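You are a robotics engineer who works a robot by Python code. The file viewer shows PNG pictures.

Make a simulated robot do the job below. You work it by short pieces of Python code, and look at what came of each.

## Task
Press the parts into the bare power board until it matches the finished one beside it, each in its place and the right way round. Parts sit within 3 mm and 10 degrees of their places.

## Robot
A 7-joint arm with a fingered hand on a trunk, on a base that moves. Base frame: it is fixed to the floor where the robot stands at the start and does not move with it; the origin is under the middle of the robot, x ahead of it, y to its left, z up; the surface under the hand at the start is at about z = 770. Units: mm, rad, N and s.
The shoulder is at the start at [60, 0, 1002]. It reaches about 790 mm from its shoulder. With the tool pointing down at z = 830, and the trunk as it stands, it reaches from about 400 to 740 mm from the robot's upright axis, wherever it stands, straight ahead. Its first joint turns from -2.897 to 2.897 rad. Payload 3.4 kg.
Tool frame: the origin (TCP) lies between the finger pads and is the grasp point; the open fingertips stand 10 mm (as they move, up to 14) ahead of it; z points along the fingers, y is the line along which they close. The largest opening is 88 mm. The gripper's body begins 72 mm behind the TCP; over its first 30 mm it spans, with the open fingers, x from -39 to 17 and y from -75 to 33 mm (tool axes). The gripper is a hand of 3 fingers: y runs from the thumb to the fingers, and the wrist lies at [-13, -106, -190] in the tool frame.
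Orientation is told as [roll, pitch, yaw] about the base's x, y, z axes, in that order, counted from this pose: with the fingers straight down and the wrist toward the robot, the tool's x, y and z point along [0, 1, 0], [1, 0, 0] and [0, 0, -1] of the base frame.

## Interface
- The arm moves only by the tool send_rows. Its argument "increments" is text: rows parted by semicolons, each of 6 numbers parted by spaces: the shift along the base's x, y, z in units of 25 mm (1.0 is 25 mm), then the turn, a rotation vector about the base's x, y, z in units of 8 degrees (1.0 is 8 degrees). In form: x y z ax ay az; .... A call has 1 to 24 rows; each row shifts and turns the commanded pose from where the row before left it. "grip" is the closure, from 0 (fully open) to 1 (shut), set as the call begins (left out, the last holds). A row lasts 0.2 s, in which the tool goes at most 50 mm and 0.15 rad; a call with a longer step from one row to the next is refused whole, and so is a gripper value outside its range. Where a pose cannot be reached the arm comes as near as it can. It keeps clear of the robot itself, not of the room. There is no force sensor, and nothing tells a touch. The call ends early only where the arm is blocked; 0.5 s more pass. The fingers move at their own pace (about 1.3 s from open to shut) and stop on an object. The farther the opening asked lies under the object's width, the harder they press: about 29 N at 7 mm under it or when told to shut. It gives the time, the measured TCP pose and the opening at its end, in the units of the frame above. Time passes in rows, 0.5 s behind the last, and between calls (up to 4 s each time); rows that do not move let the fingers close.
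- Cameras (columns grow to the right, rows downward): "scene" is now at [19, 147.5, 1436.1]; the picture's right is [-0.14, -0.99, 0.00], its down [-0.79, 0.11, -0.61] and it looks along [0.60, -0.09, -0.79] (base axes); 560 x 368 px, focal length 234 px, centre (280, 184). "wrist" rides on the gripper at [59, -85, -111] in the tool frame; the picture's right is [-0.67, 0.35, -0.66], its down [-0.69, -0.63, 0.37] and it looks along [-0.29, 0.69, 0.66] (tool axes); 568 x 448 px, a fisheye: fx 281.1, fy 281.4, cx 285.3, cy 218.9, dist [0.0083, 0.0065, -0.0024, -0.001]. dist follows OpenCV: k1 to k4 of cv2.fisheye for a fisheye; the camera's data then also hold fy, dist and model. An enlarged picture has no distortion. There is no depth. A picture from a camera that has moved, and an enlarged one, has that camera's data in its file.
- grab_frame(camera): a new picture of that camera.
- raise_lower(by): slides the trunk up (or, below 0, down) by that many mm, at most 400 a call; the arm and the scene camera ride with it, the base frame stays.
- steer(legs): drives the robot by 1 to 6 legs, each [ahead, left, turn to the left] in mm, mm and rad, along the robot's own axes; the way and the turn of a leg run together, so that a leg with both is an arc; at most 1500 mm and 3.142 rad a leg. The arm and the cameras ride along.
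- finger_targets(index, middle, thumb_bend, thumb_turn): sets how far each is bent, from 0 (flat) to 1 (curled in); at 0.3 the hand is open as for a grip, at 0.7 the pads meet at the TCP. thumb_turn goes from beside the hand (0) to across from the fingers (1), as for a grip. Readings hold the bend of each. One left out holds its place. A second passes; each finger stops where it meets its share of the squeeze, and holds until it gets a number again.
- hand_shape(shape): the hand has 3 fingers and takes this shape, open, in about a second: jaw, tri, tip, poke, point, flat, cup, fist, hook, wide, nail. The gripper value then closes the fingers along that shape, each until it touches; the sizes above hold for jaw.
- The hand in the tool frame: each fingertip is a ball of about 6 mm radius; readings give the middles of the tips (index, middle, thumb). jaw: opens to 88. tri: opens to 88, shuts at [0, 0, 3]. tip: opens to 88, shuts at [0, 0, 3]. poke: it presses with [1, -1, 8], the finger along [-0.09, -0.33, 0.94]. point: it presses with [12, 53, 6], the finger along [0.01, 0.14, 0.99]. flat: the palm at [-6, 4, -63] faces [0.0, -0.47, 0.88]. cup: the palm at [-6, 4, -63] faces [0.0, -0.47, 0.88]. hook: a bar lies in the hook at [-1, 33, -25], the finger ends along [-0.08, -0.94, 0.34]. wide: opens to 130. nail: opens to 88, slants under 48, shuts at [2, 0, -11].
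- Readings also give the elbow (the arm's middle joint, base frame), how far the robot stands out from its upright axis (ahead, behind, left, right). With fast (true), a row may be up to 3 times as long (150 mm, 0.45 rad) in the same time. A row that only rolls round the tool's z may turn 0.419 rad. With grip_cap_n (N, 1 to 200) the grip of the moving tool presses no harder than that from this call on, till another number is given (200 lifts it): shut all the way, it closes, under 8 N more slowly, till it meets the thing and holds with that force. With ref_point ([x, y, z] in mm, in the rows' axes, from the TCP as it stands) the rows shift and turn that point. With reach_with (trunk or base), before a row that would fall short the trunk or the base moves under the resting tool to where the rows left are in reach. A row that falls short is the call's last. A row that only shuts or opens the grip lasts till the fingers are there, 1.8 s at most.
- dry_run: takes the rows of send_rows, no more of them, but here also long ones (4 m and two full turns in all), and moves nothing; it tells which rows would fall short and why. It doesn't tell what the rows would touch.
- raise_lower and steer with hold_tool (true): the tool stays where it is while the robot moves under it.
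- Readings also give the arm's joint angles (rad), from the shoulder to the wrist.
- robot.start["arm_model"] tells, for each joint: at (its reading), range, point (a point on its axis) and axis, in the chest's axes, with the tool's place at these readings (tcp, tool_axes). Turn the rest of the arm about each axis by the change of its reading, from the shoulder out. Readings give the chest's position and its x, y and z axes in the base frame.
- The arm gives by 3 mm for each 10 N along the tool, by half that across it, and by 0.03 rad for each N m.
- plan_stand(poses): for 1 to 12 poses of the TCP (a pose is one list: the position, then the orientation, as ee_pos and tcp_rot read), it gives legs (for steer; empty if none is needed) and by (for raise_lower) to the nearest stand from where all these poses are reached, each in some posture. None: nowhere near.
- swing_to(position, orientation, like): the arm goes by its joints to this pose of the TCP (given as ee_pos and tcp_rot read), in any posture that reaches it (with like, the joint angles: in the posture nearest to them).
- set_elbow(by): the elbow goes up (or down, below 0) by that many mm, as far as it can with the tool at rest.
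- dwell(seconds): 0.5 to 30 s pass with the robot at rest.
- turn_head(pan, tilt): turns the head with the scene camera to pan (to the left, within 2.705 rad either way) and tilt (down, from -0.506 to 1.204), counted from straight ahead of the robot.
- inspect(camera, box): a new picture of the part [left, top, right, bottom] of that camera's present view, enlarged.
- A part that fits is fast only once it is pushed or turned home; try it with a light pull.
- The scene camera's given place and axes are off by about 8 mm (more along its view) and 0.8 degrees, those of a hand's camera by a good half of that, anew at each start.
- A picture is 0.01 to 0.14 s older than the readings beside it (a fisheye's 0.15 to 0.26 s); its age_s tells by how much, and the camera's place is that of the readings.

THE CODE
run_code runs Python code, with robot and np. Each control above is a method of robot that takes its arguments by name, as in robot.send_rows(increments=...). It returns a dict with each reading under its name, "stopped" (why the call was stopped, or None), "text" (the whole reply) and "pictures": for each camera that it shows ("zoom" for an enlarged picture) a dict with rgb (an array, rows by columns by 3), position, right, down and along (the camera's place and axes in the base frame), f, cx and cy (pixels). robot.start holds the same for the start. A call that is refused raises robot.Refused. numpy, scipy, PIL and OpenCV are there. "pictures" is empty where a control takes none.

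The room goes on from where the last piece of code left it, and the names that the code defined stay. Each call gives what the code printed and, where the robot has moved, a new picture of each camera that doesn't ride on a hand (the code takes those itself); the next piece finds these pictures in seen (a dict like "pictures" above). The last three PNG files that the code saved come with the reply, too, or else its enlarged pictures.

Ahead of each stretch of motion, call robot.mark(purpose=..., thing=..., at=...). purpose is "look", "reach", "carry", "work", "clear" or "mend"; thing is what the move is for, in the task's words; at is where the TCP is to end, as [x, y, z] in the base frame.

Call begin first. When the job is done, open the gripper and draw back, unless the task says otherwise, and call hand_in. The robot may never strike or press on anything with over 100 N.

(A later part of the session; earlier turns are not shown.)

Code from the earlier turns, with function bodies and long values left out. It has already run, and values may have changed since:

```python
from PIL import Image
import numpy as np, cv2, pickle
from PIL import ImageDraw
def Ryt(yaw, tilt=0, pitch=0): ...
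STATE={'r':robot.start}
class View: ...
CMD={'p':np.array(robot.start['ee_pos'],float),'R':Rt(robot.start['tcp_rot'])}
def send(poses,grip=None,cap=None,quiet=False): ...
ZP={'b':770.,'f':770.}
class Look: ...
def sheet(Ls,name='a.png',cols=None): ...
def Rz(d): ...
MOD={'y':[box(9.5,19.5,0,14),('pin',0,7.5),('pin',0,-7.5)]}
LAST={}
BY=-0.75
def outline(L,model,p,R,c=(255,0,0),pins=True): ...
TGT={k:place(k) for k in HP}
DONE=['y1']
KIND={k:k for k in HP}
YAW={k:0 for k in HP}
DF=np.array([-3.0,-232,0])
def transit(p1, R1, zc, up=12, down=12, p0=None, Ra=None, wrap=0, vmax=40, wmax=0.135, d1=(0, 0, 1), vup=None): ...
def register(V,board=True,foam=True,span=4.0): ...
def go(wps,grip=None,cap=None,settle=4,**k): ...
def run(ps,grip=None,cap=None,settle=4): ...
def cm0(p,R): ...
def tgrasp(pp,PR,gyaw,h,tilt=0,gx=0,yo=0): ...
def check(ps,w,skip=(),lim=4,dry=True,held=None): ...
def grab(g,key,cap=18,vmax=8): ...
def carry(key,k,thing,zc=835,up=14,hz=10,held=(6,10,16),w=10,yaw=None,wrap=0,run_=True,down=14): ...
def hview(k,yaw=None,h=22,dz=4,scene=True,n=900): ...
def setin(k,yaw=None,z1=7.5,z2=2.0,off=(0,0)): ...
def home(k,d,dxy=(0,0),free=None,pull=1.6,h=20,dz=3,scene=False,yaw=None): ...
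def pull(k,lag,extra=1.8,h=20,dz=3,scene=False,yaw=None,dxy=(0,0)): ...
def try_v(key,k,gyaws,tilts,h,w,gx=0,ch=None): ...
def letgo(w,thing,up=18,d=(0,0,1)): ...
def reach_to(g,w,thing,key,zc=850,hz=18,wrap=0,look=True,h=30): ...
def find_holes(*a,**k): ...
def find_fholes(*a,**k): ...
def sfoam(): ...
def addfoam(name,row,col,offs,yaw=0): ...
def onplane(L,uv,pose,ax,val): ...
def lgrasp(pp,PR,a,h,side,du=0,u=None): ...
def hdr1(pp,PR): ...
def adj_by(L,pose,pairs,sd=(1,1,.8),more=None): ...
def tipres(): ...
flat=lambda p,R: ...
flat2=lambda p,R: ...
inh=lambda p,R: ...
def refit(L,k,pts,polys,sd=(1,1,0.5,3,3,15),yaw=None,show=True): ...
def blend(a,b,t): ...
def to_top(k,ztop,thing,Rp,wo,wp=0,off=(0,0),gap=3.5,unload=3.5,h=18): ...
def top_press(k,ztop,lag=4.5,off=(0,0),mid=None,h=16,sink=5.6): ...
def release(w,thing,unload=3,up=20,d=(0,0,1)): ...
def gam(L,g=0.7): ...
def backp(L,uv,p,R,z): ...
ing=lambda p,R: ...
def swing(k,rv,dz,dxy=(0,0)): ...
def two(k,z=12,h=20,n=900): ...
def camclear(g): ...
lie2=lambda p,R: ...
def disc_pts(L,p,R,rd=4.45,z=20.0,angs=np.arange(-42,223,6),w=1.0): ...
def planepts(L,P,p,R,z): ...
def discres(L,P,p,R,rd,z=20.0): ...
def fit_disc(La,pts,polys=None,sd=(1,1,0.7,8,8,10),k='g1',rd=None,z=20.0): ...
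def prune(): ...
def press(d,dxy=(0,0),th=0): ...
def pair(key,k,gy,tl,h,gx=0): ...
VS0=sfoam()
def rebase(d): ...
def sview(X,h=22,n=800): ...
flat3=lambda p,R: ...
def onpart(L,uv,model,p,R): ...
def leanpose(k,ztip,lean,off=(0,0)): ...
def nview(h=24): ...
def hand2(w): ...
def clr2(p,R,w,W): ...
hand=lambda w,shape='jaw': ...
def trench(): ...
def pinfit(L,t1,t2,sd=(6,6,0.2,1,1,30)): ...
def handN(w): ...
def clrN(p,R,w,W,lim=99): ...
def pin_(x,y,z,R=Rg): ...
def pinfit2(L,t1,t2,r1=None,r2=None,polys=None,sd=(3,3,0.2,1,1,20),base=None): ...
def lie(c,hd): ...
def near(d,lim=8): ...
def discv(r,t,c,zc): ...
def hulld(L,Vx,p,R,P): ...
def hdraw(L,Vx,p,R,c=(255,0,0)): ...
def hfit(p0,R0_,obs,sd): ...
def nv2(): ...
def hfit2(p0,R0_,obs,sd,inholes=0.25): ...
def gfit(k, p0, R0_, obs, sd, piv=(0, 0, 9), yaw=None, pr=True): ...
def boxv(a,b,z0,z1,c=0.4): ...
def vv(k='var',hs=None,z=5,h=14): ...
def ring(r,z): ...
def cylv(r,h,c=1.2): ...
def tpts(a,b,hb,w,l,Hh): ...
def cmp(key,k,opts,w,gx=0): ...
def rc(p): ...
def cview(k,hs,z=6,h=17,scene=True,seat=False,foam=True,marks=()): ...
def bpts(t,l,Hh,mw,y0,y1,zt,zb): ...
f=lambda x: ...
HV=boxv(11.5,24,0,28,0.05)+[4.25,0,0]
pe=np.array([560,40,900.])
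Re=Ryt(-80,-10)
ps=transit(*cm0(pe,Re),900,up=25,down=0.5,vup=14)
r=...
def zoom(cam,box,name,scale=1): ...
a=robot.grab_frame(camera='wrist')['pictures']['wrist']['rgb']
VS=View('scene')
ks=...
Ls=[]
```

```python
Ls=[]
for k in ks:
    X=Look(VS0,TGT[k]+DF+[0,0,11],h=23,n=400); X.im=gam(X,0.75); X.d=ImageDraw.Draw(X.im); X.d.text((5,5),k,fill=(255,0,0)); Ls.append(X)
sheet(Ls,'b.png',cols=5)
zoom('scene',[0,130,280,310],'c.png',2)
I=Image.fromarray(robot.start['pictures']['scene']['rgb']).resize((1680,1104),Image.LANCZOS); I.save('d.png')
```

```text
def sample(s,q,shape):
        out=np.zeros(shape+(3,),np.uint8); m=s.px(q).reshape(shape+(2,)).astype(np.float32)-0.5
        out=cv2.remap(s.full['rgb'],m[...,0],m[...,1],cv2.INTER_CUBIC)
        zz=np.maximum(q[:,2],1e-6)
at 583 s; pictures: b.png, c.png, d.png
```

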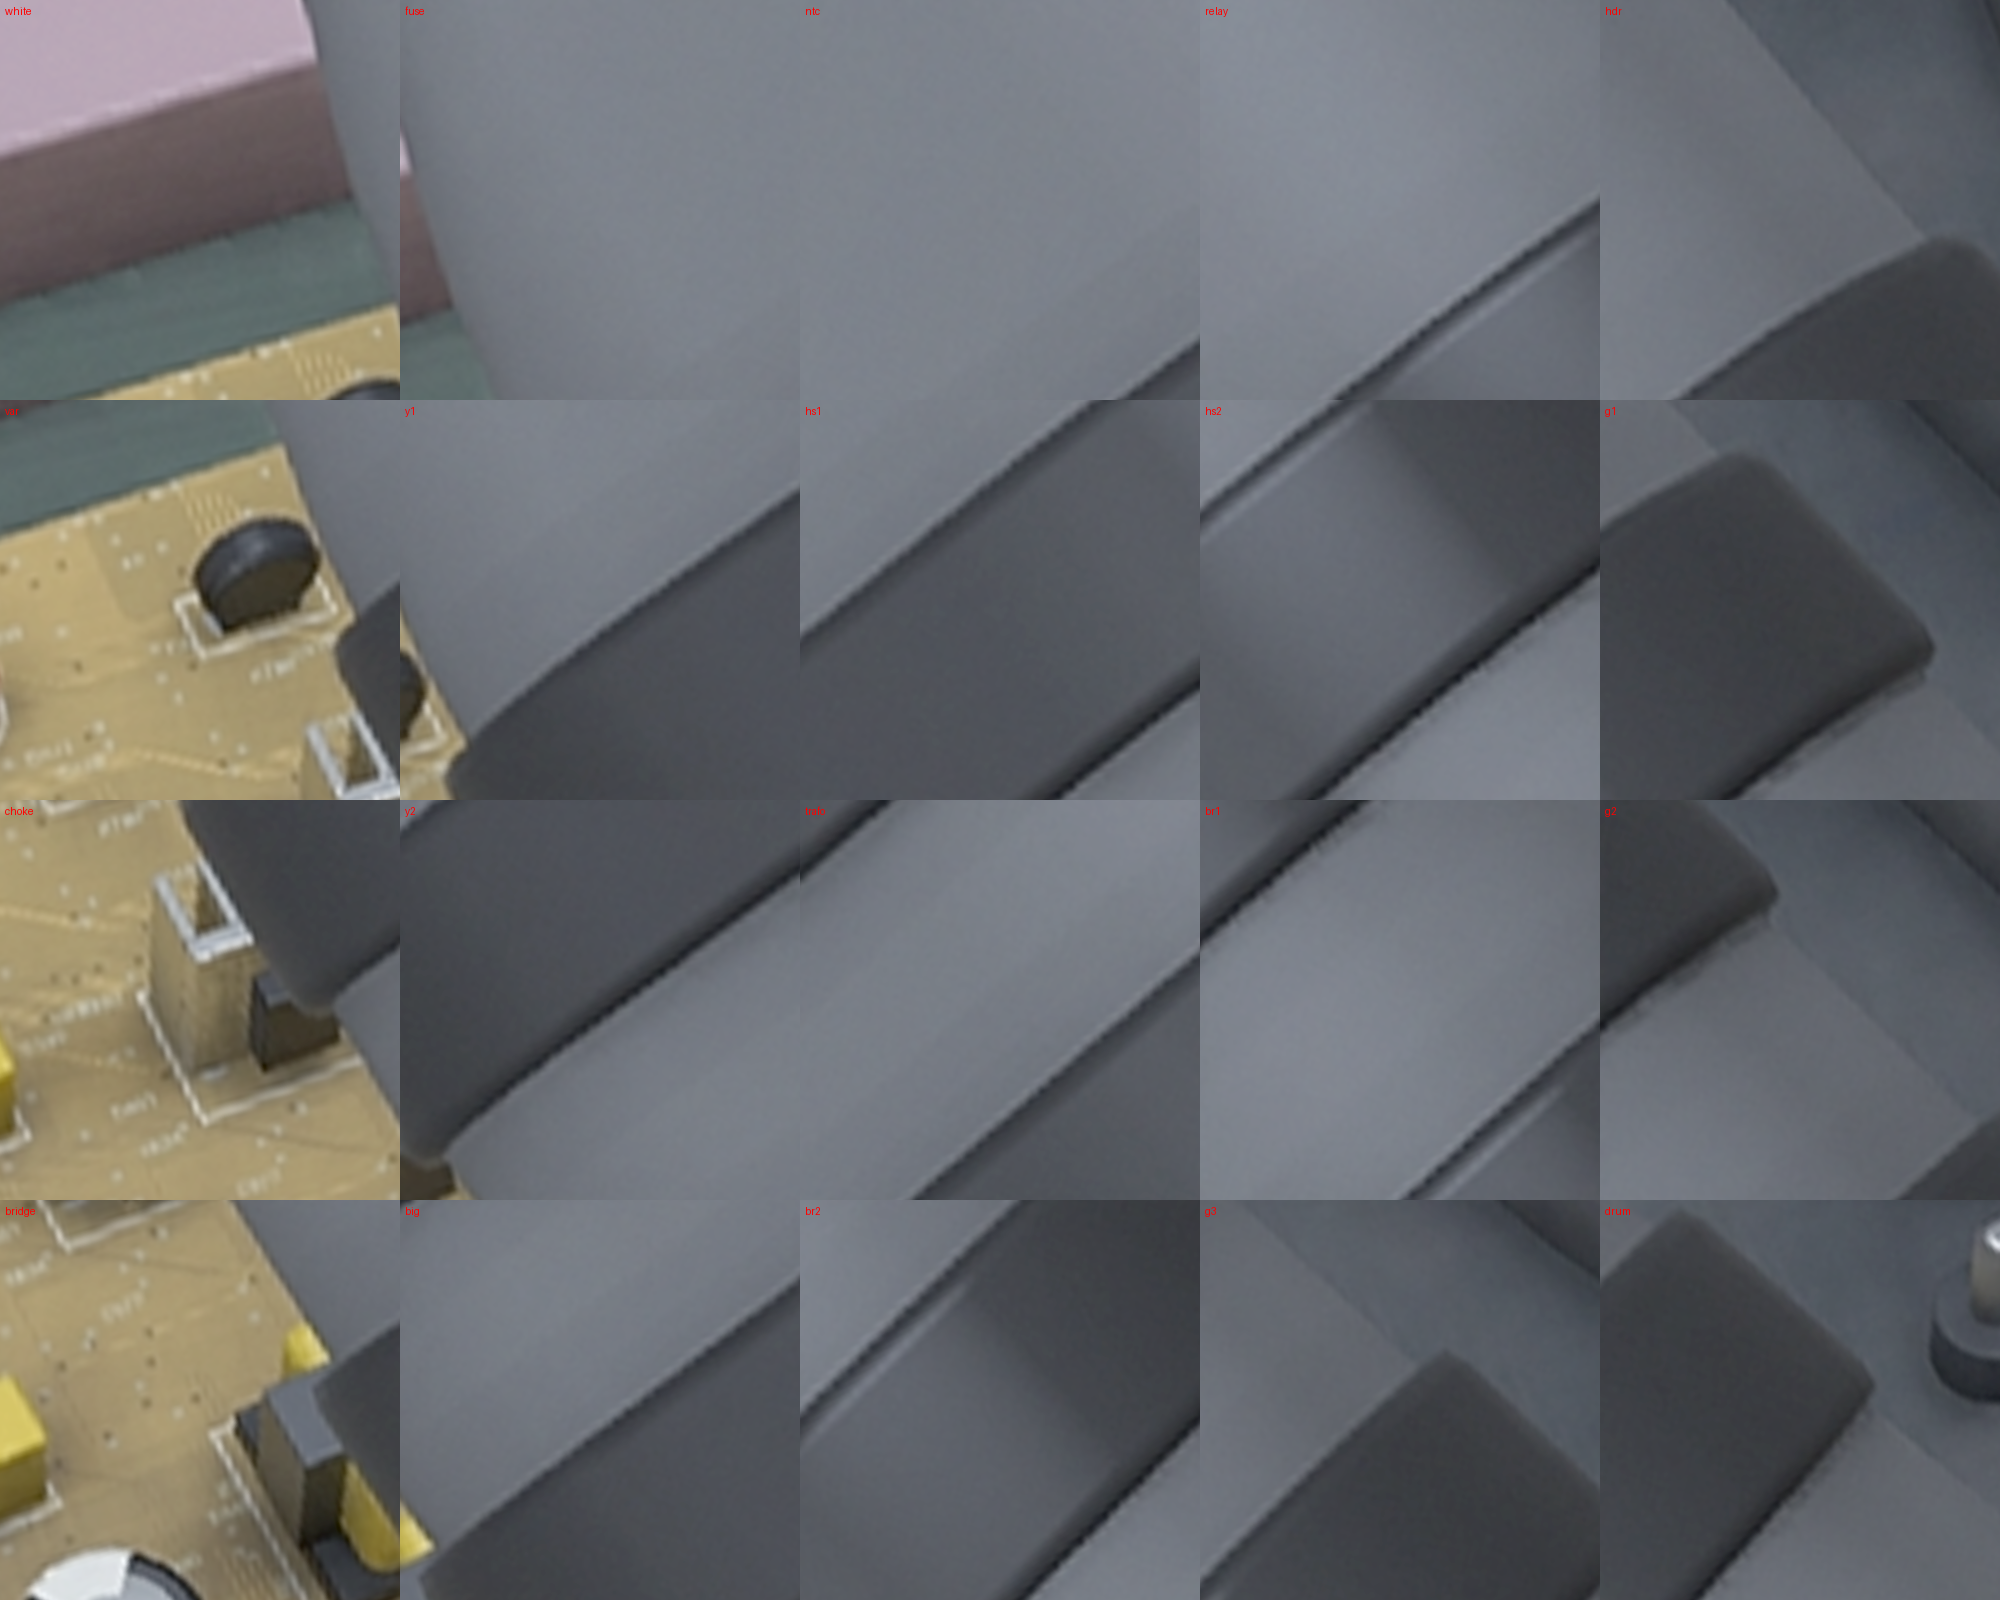

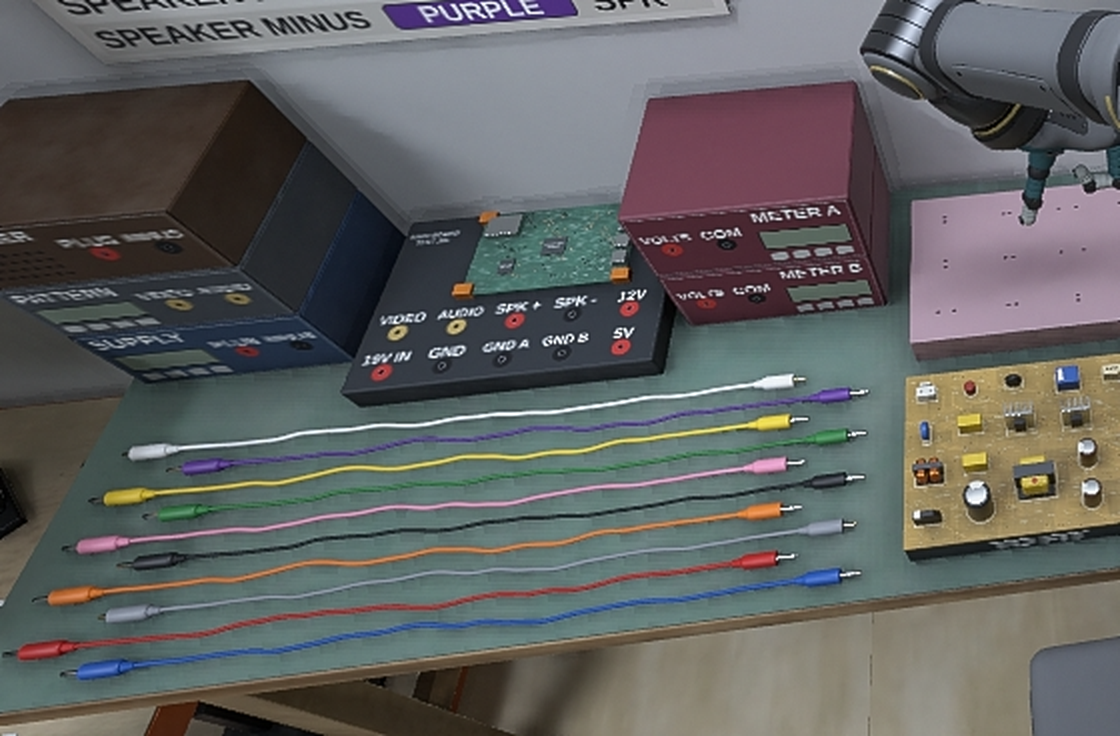

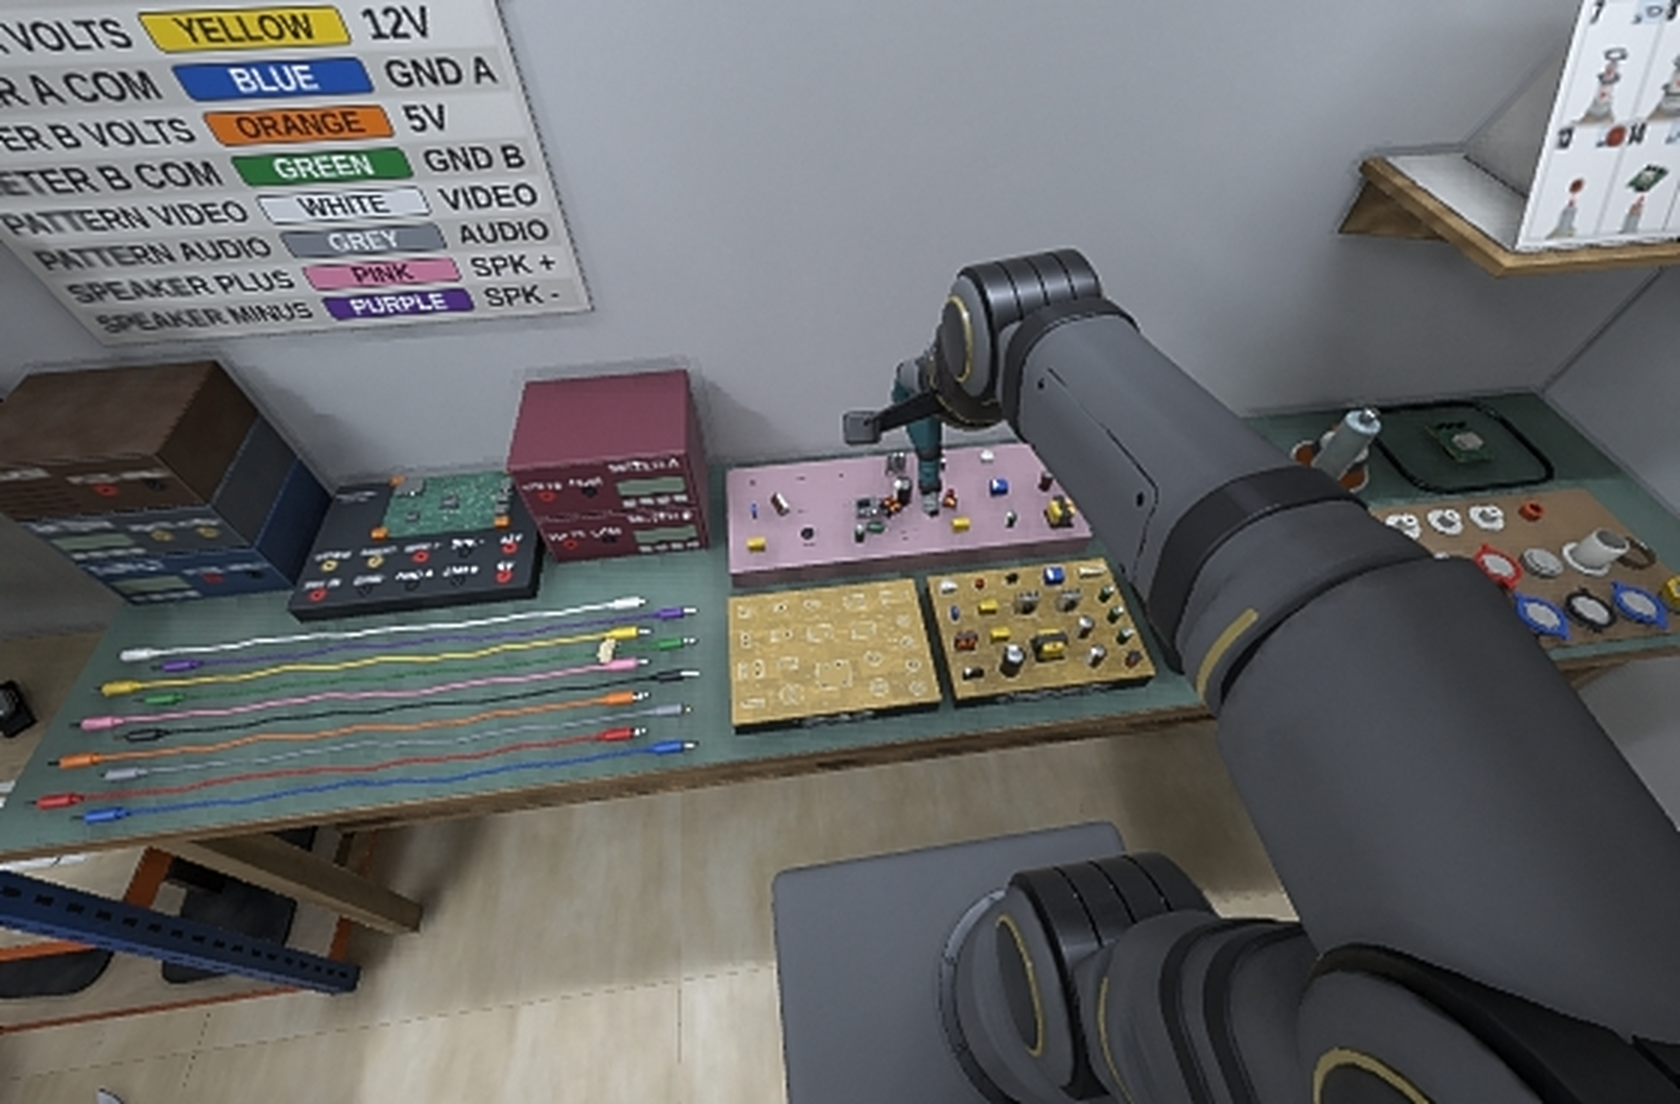

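```python
VS0.tiles=VS0.tiles[:12]
Ls=[]
for k in ks:
    X=Look(VS0,TGT[k]+DF+[0,0,11],h=23,n=400,shoot=False); X.im=gam(X,0.75); X.d=ImageDraw.Draw(X.im); X.d.text((5,5),k,fill=(255,0,0)); Ls.append(X)
sheet(Ls,'b.png',cols=5)
```

```text
at 583 s; pictures: b.png
```

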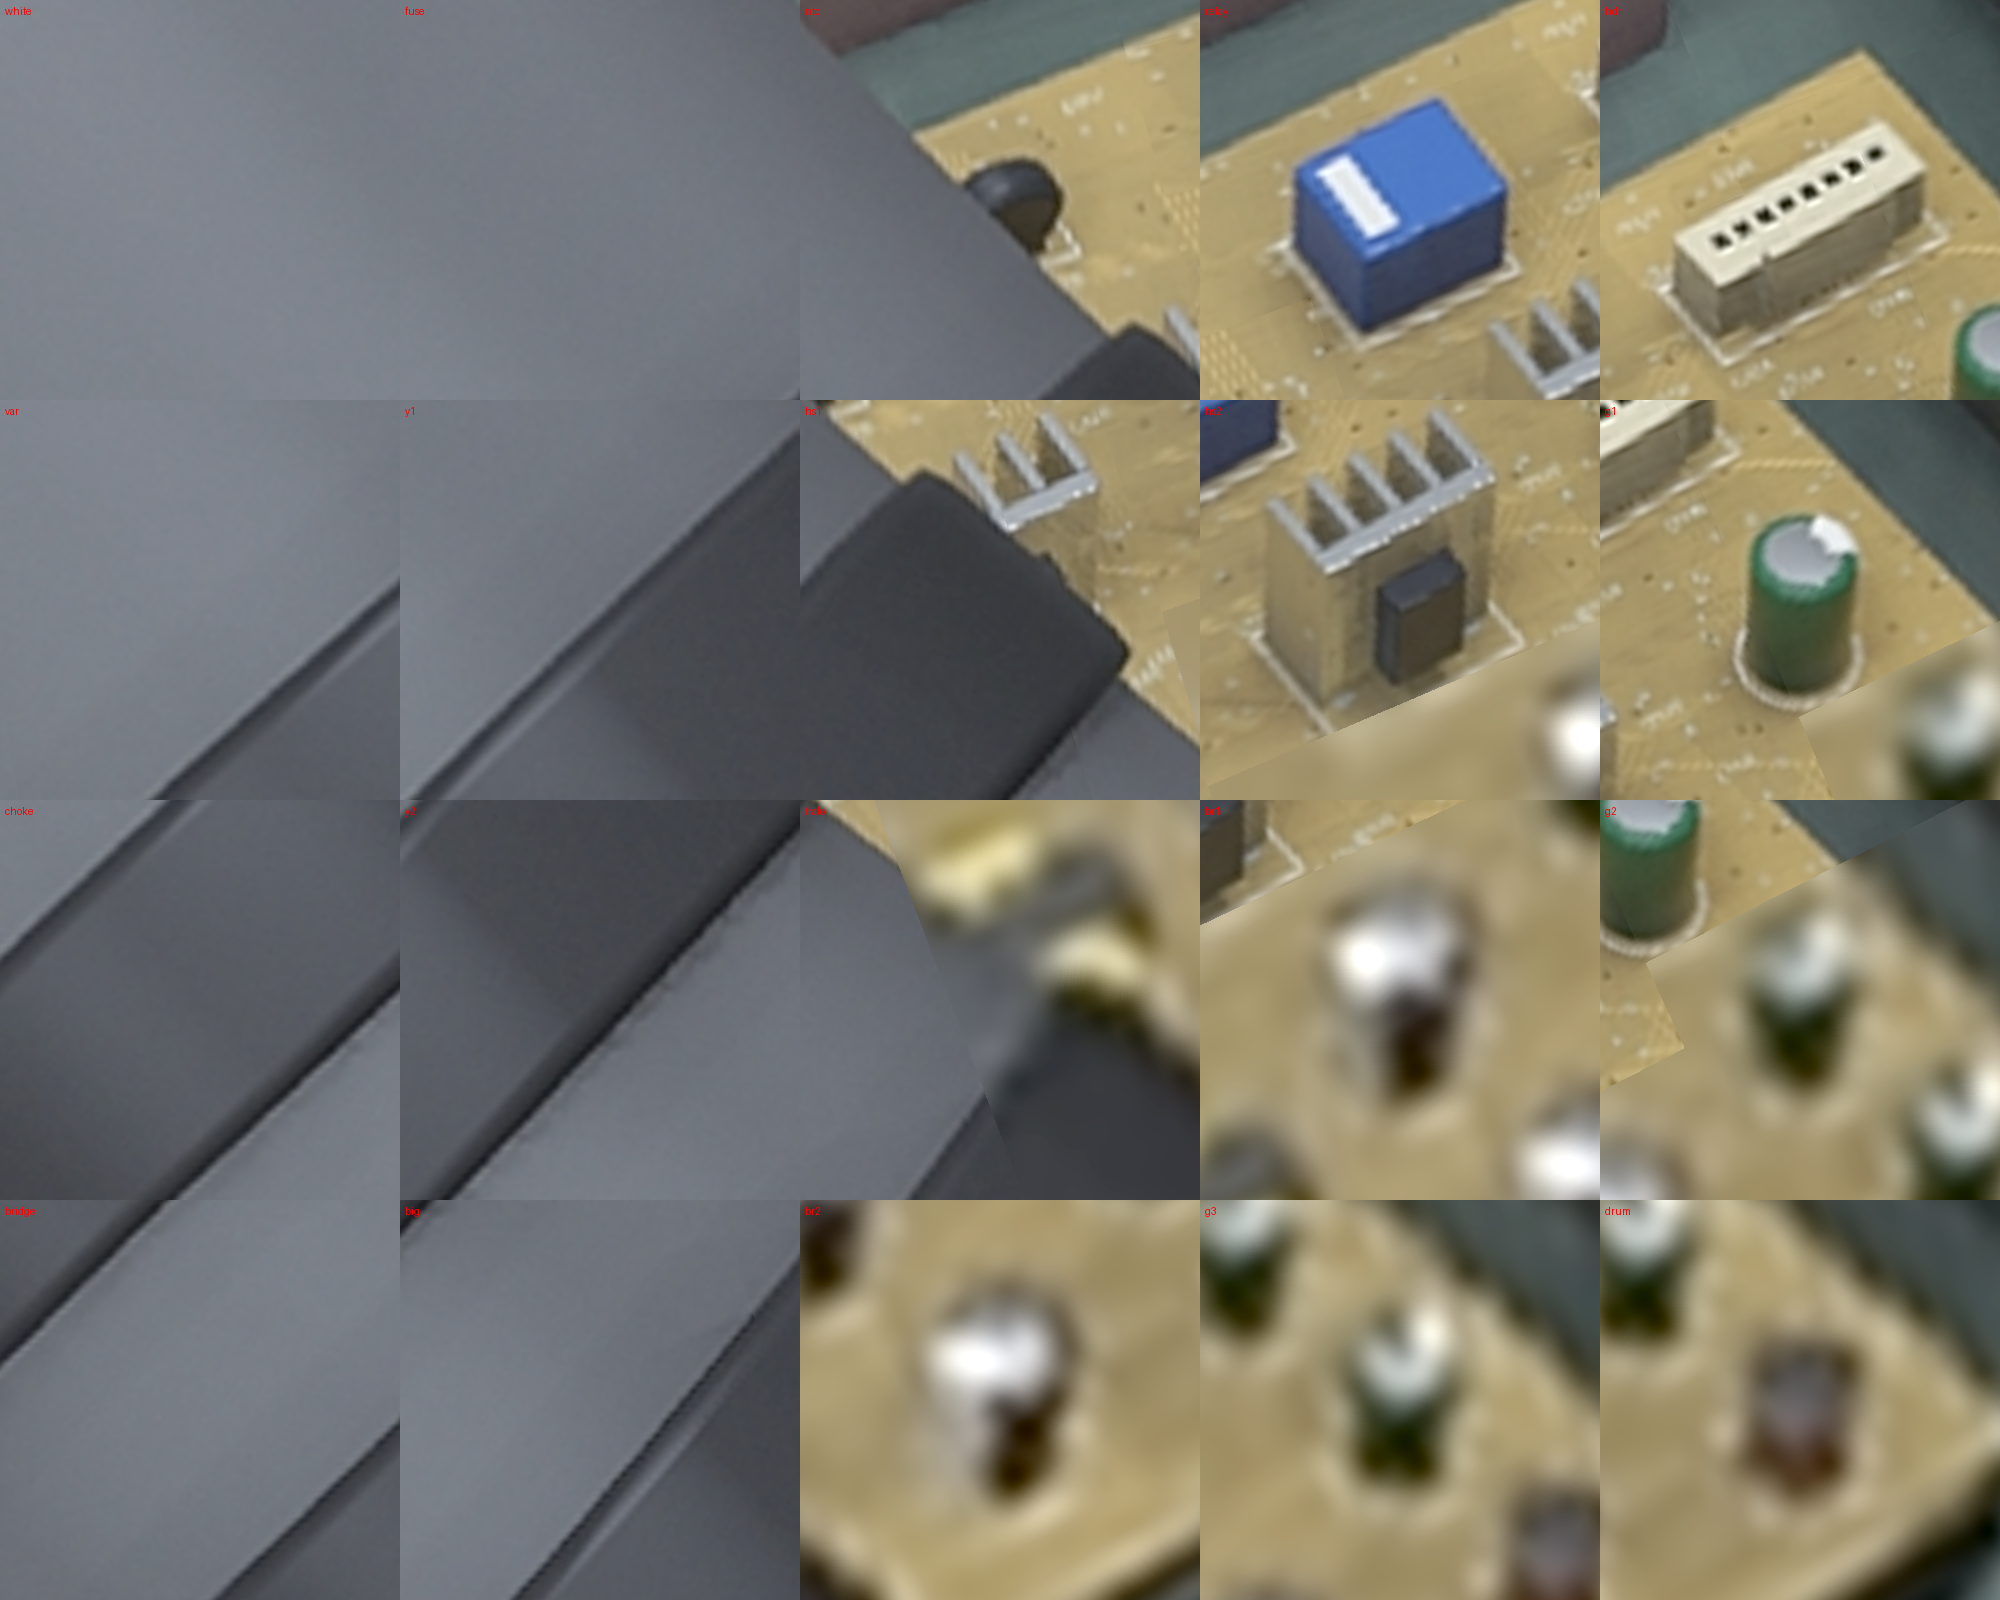

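```python
Ls=[]
kk=['white','fuse','var','choke','bridge']
for grp in (kk,['y1','y2','big','ntc','trafo']):
  for off in (np.zeros(3),DF):
    for k in grp:
        X=Look(VS,TGT[k]+off+[0,0,11],h=23,n=400); X.im=gam(X,0.75); X.d=ImageDraw.Draw(X.im); X.d.text((5,5),k+(' finished' if off.any() else ' mine'),fill=(255,0,0)); Ls.append(X)
sheet(Ls,'a.png',cols=5)
print(STATE['r']['text'][:600])
```

```text
clock: 582.8
ee_pos: [563.1, 40.4, 899.9]
tcp_rot: [-0.174, -0.001, -1.398]
gripper_width: 82.3
shape: tip
bend: [0.31, 0.93, 0.3, 0.97]
fingertips: [[0.9, 49.3, 1.6], [-8.4, -2.8, -40.0], [0.5, -50.0, 0.8]]
joint angles: [-0.003, 1.082, 0.792, 1.148, -1.176, 1.7, 2.175]
elbow: [336.9, -44.8, 1181.0]
joints allow a turn about the tool's z of: [0.524, -3.491]
trunk travel left (down, up): [-556.0, 34.0]
robot x, y, heading: [38.1, -67.7, 0.001]
stands out: [609.0, 271.0, 279.0, 272.0]
chest position: [35.8, -68.3, 1081.1]
chest axes: [[1.0, -0.0001, -0.0001], [0.0001, 1.0, -0.0008], [0.0001, 0.
at 583 s; pictures: a.png
```

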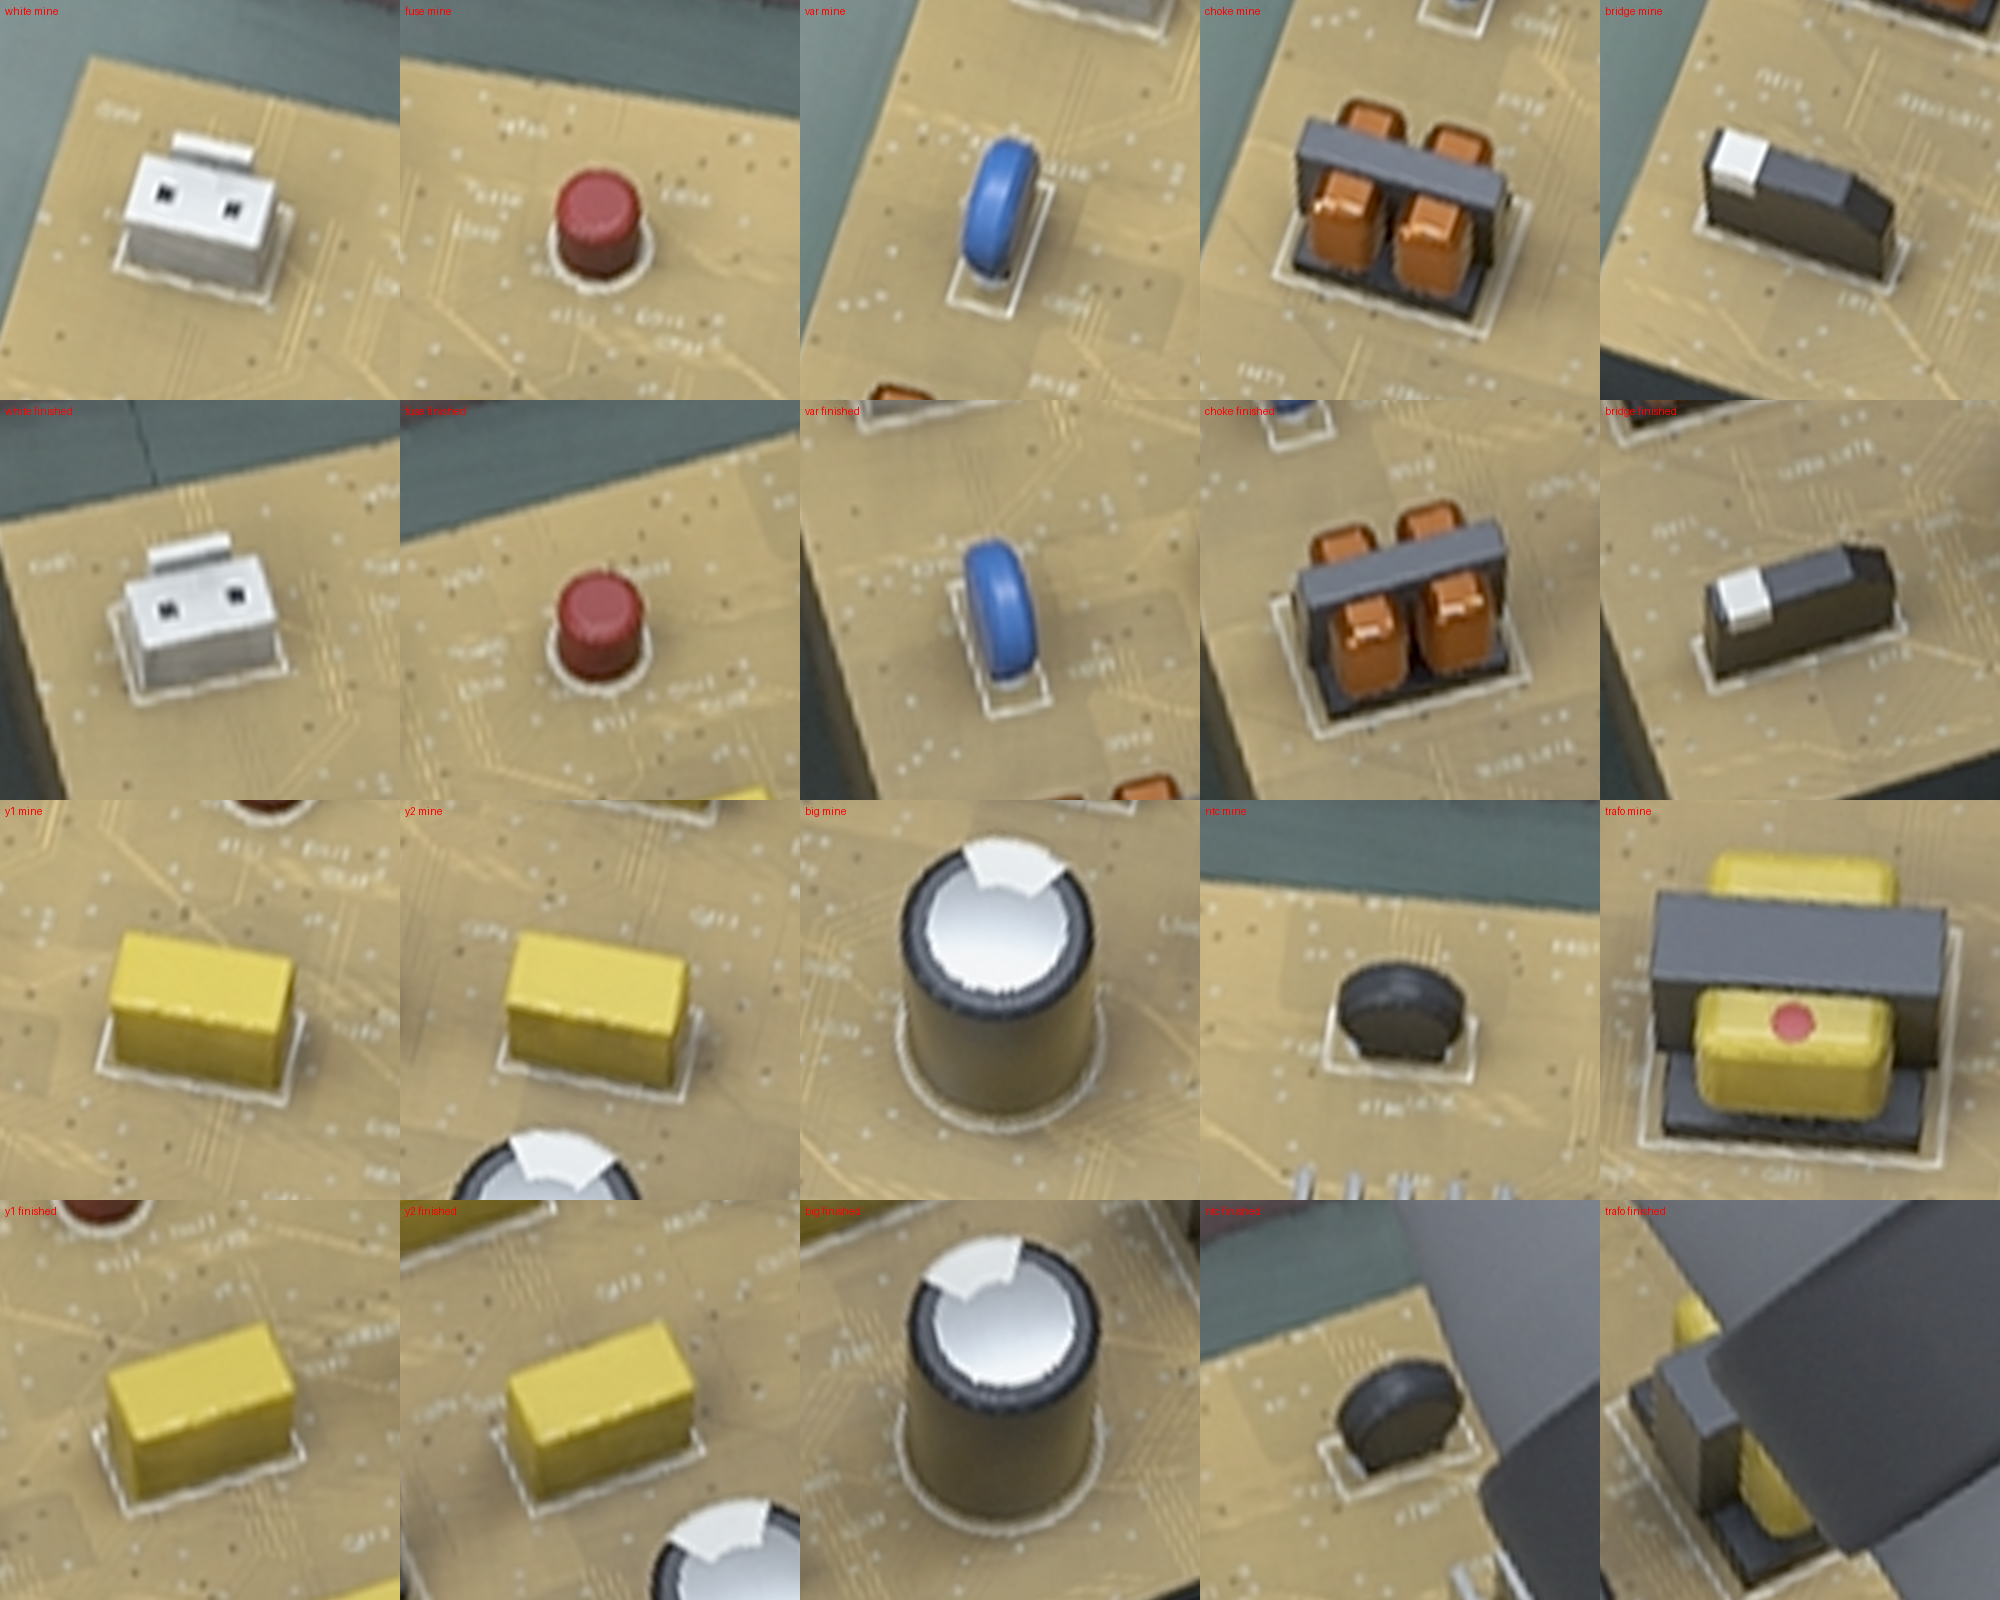

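Request:
hand_in()

```text
Handed in.
```

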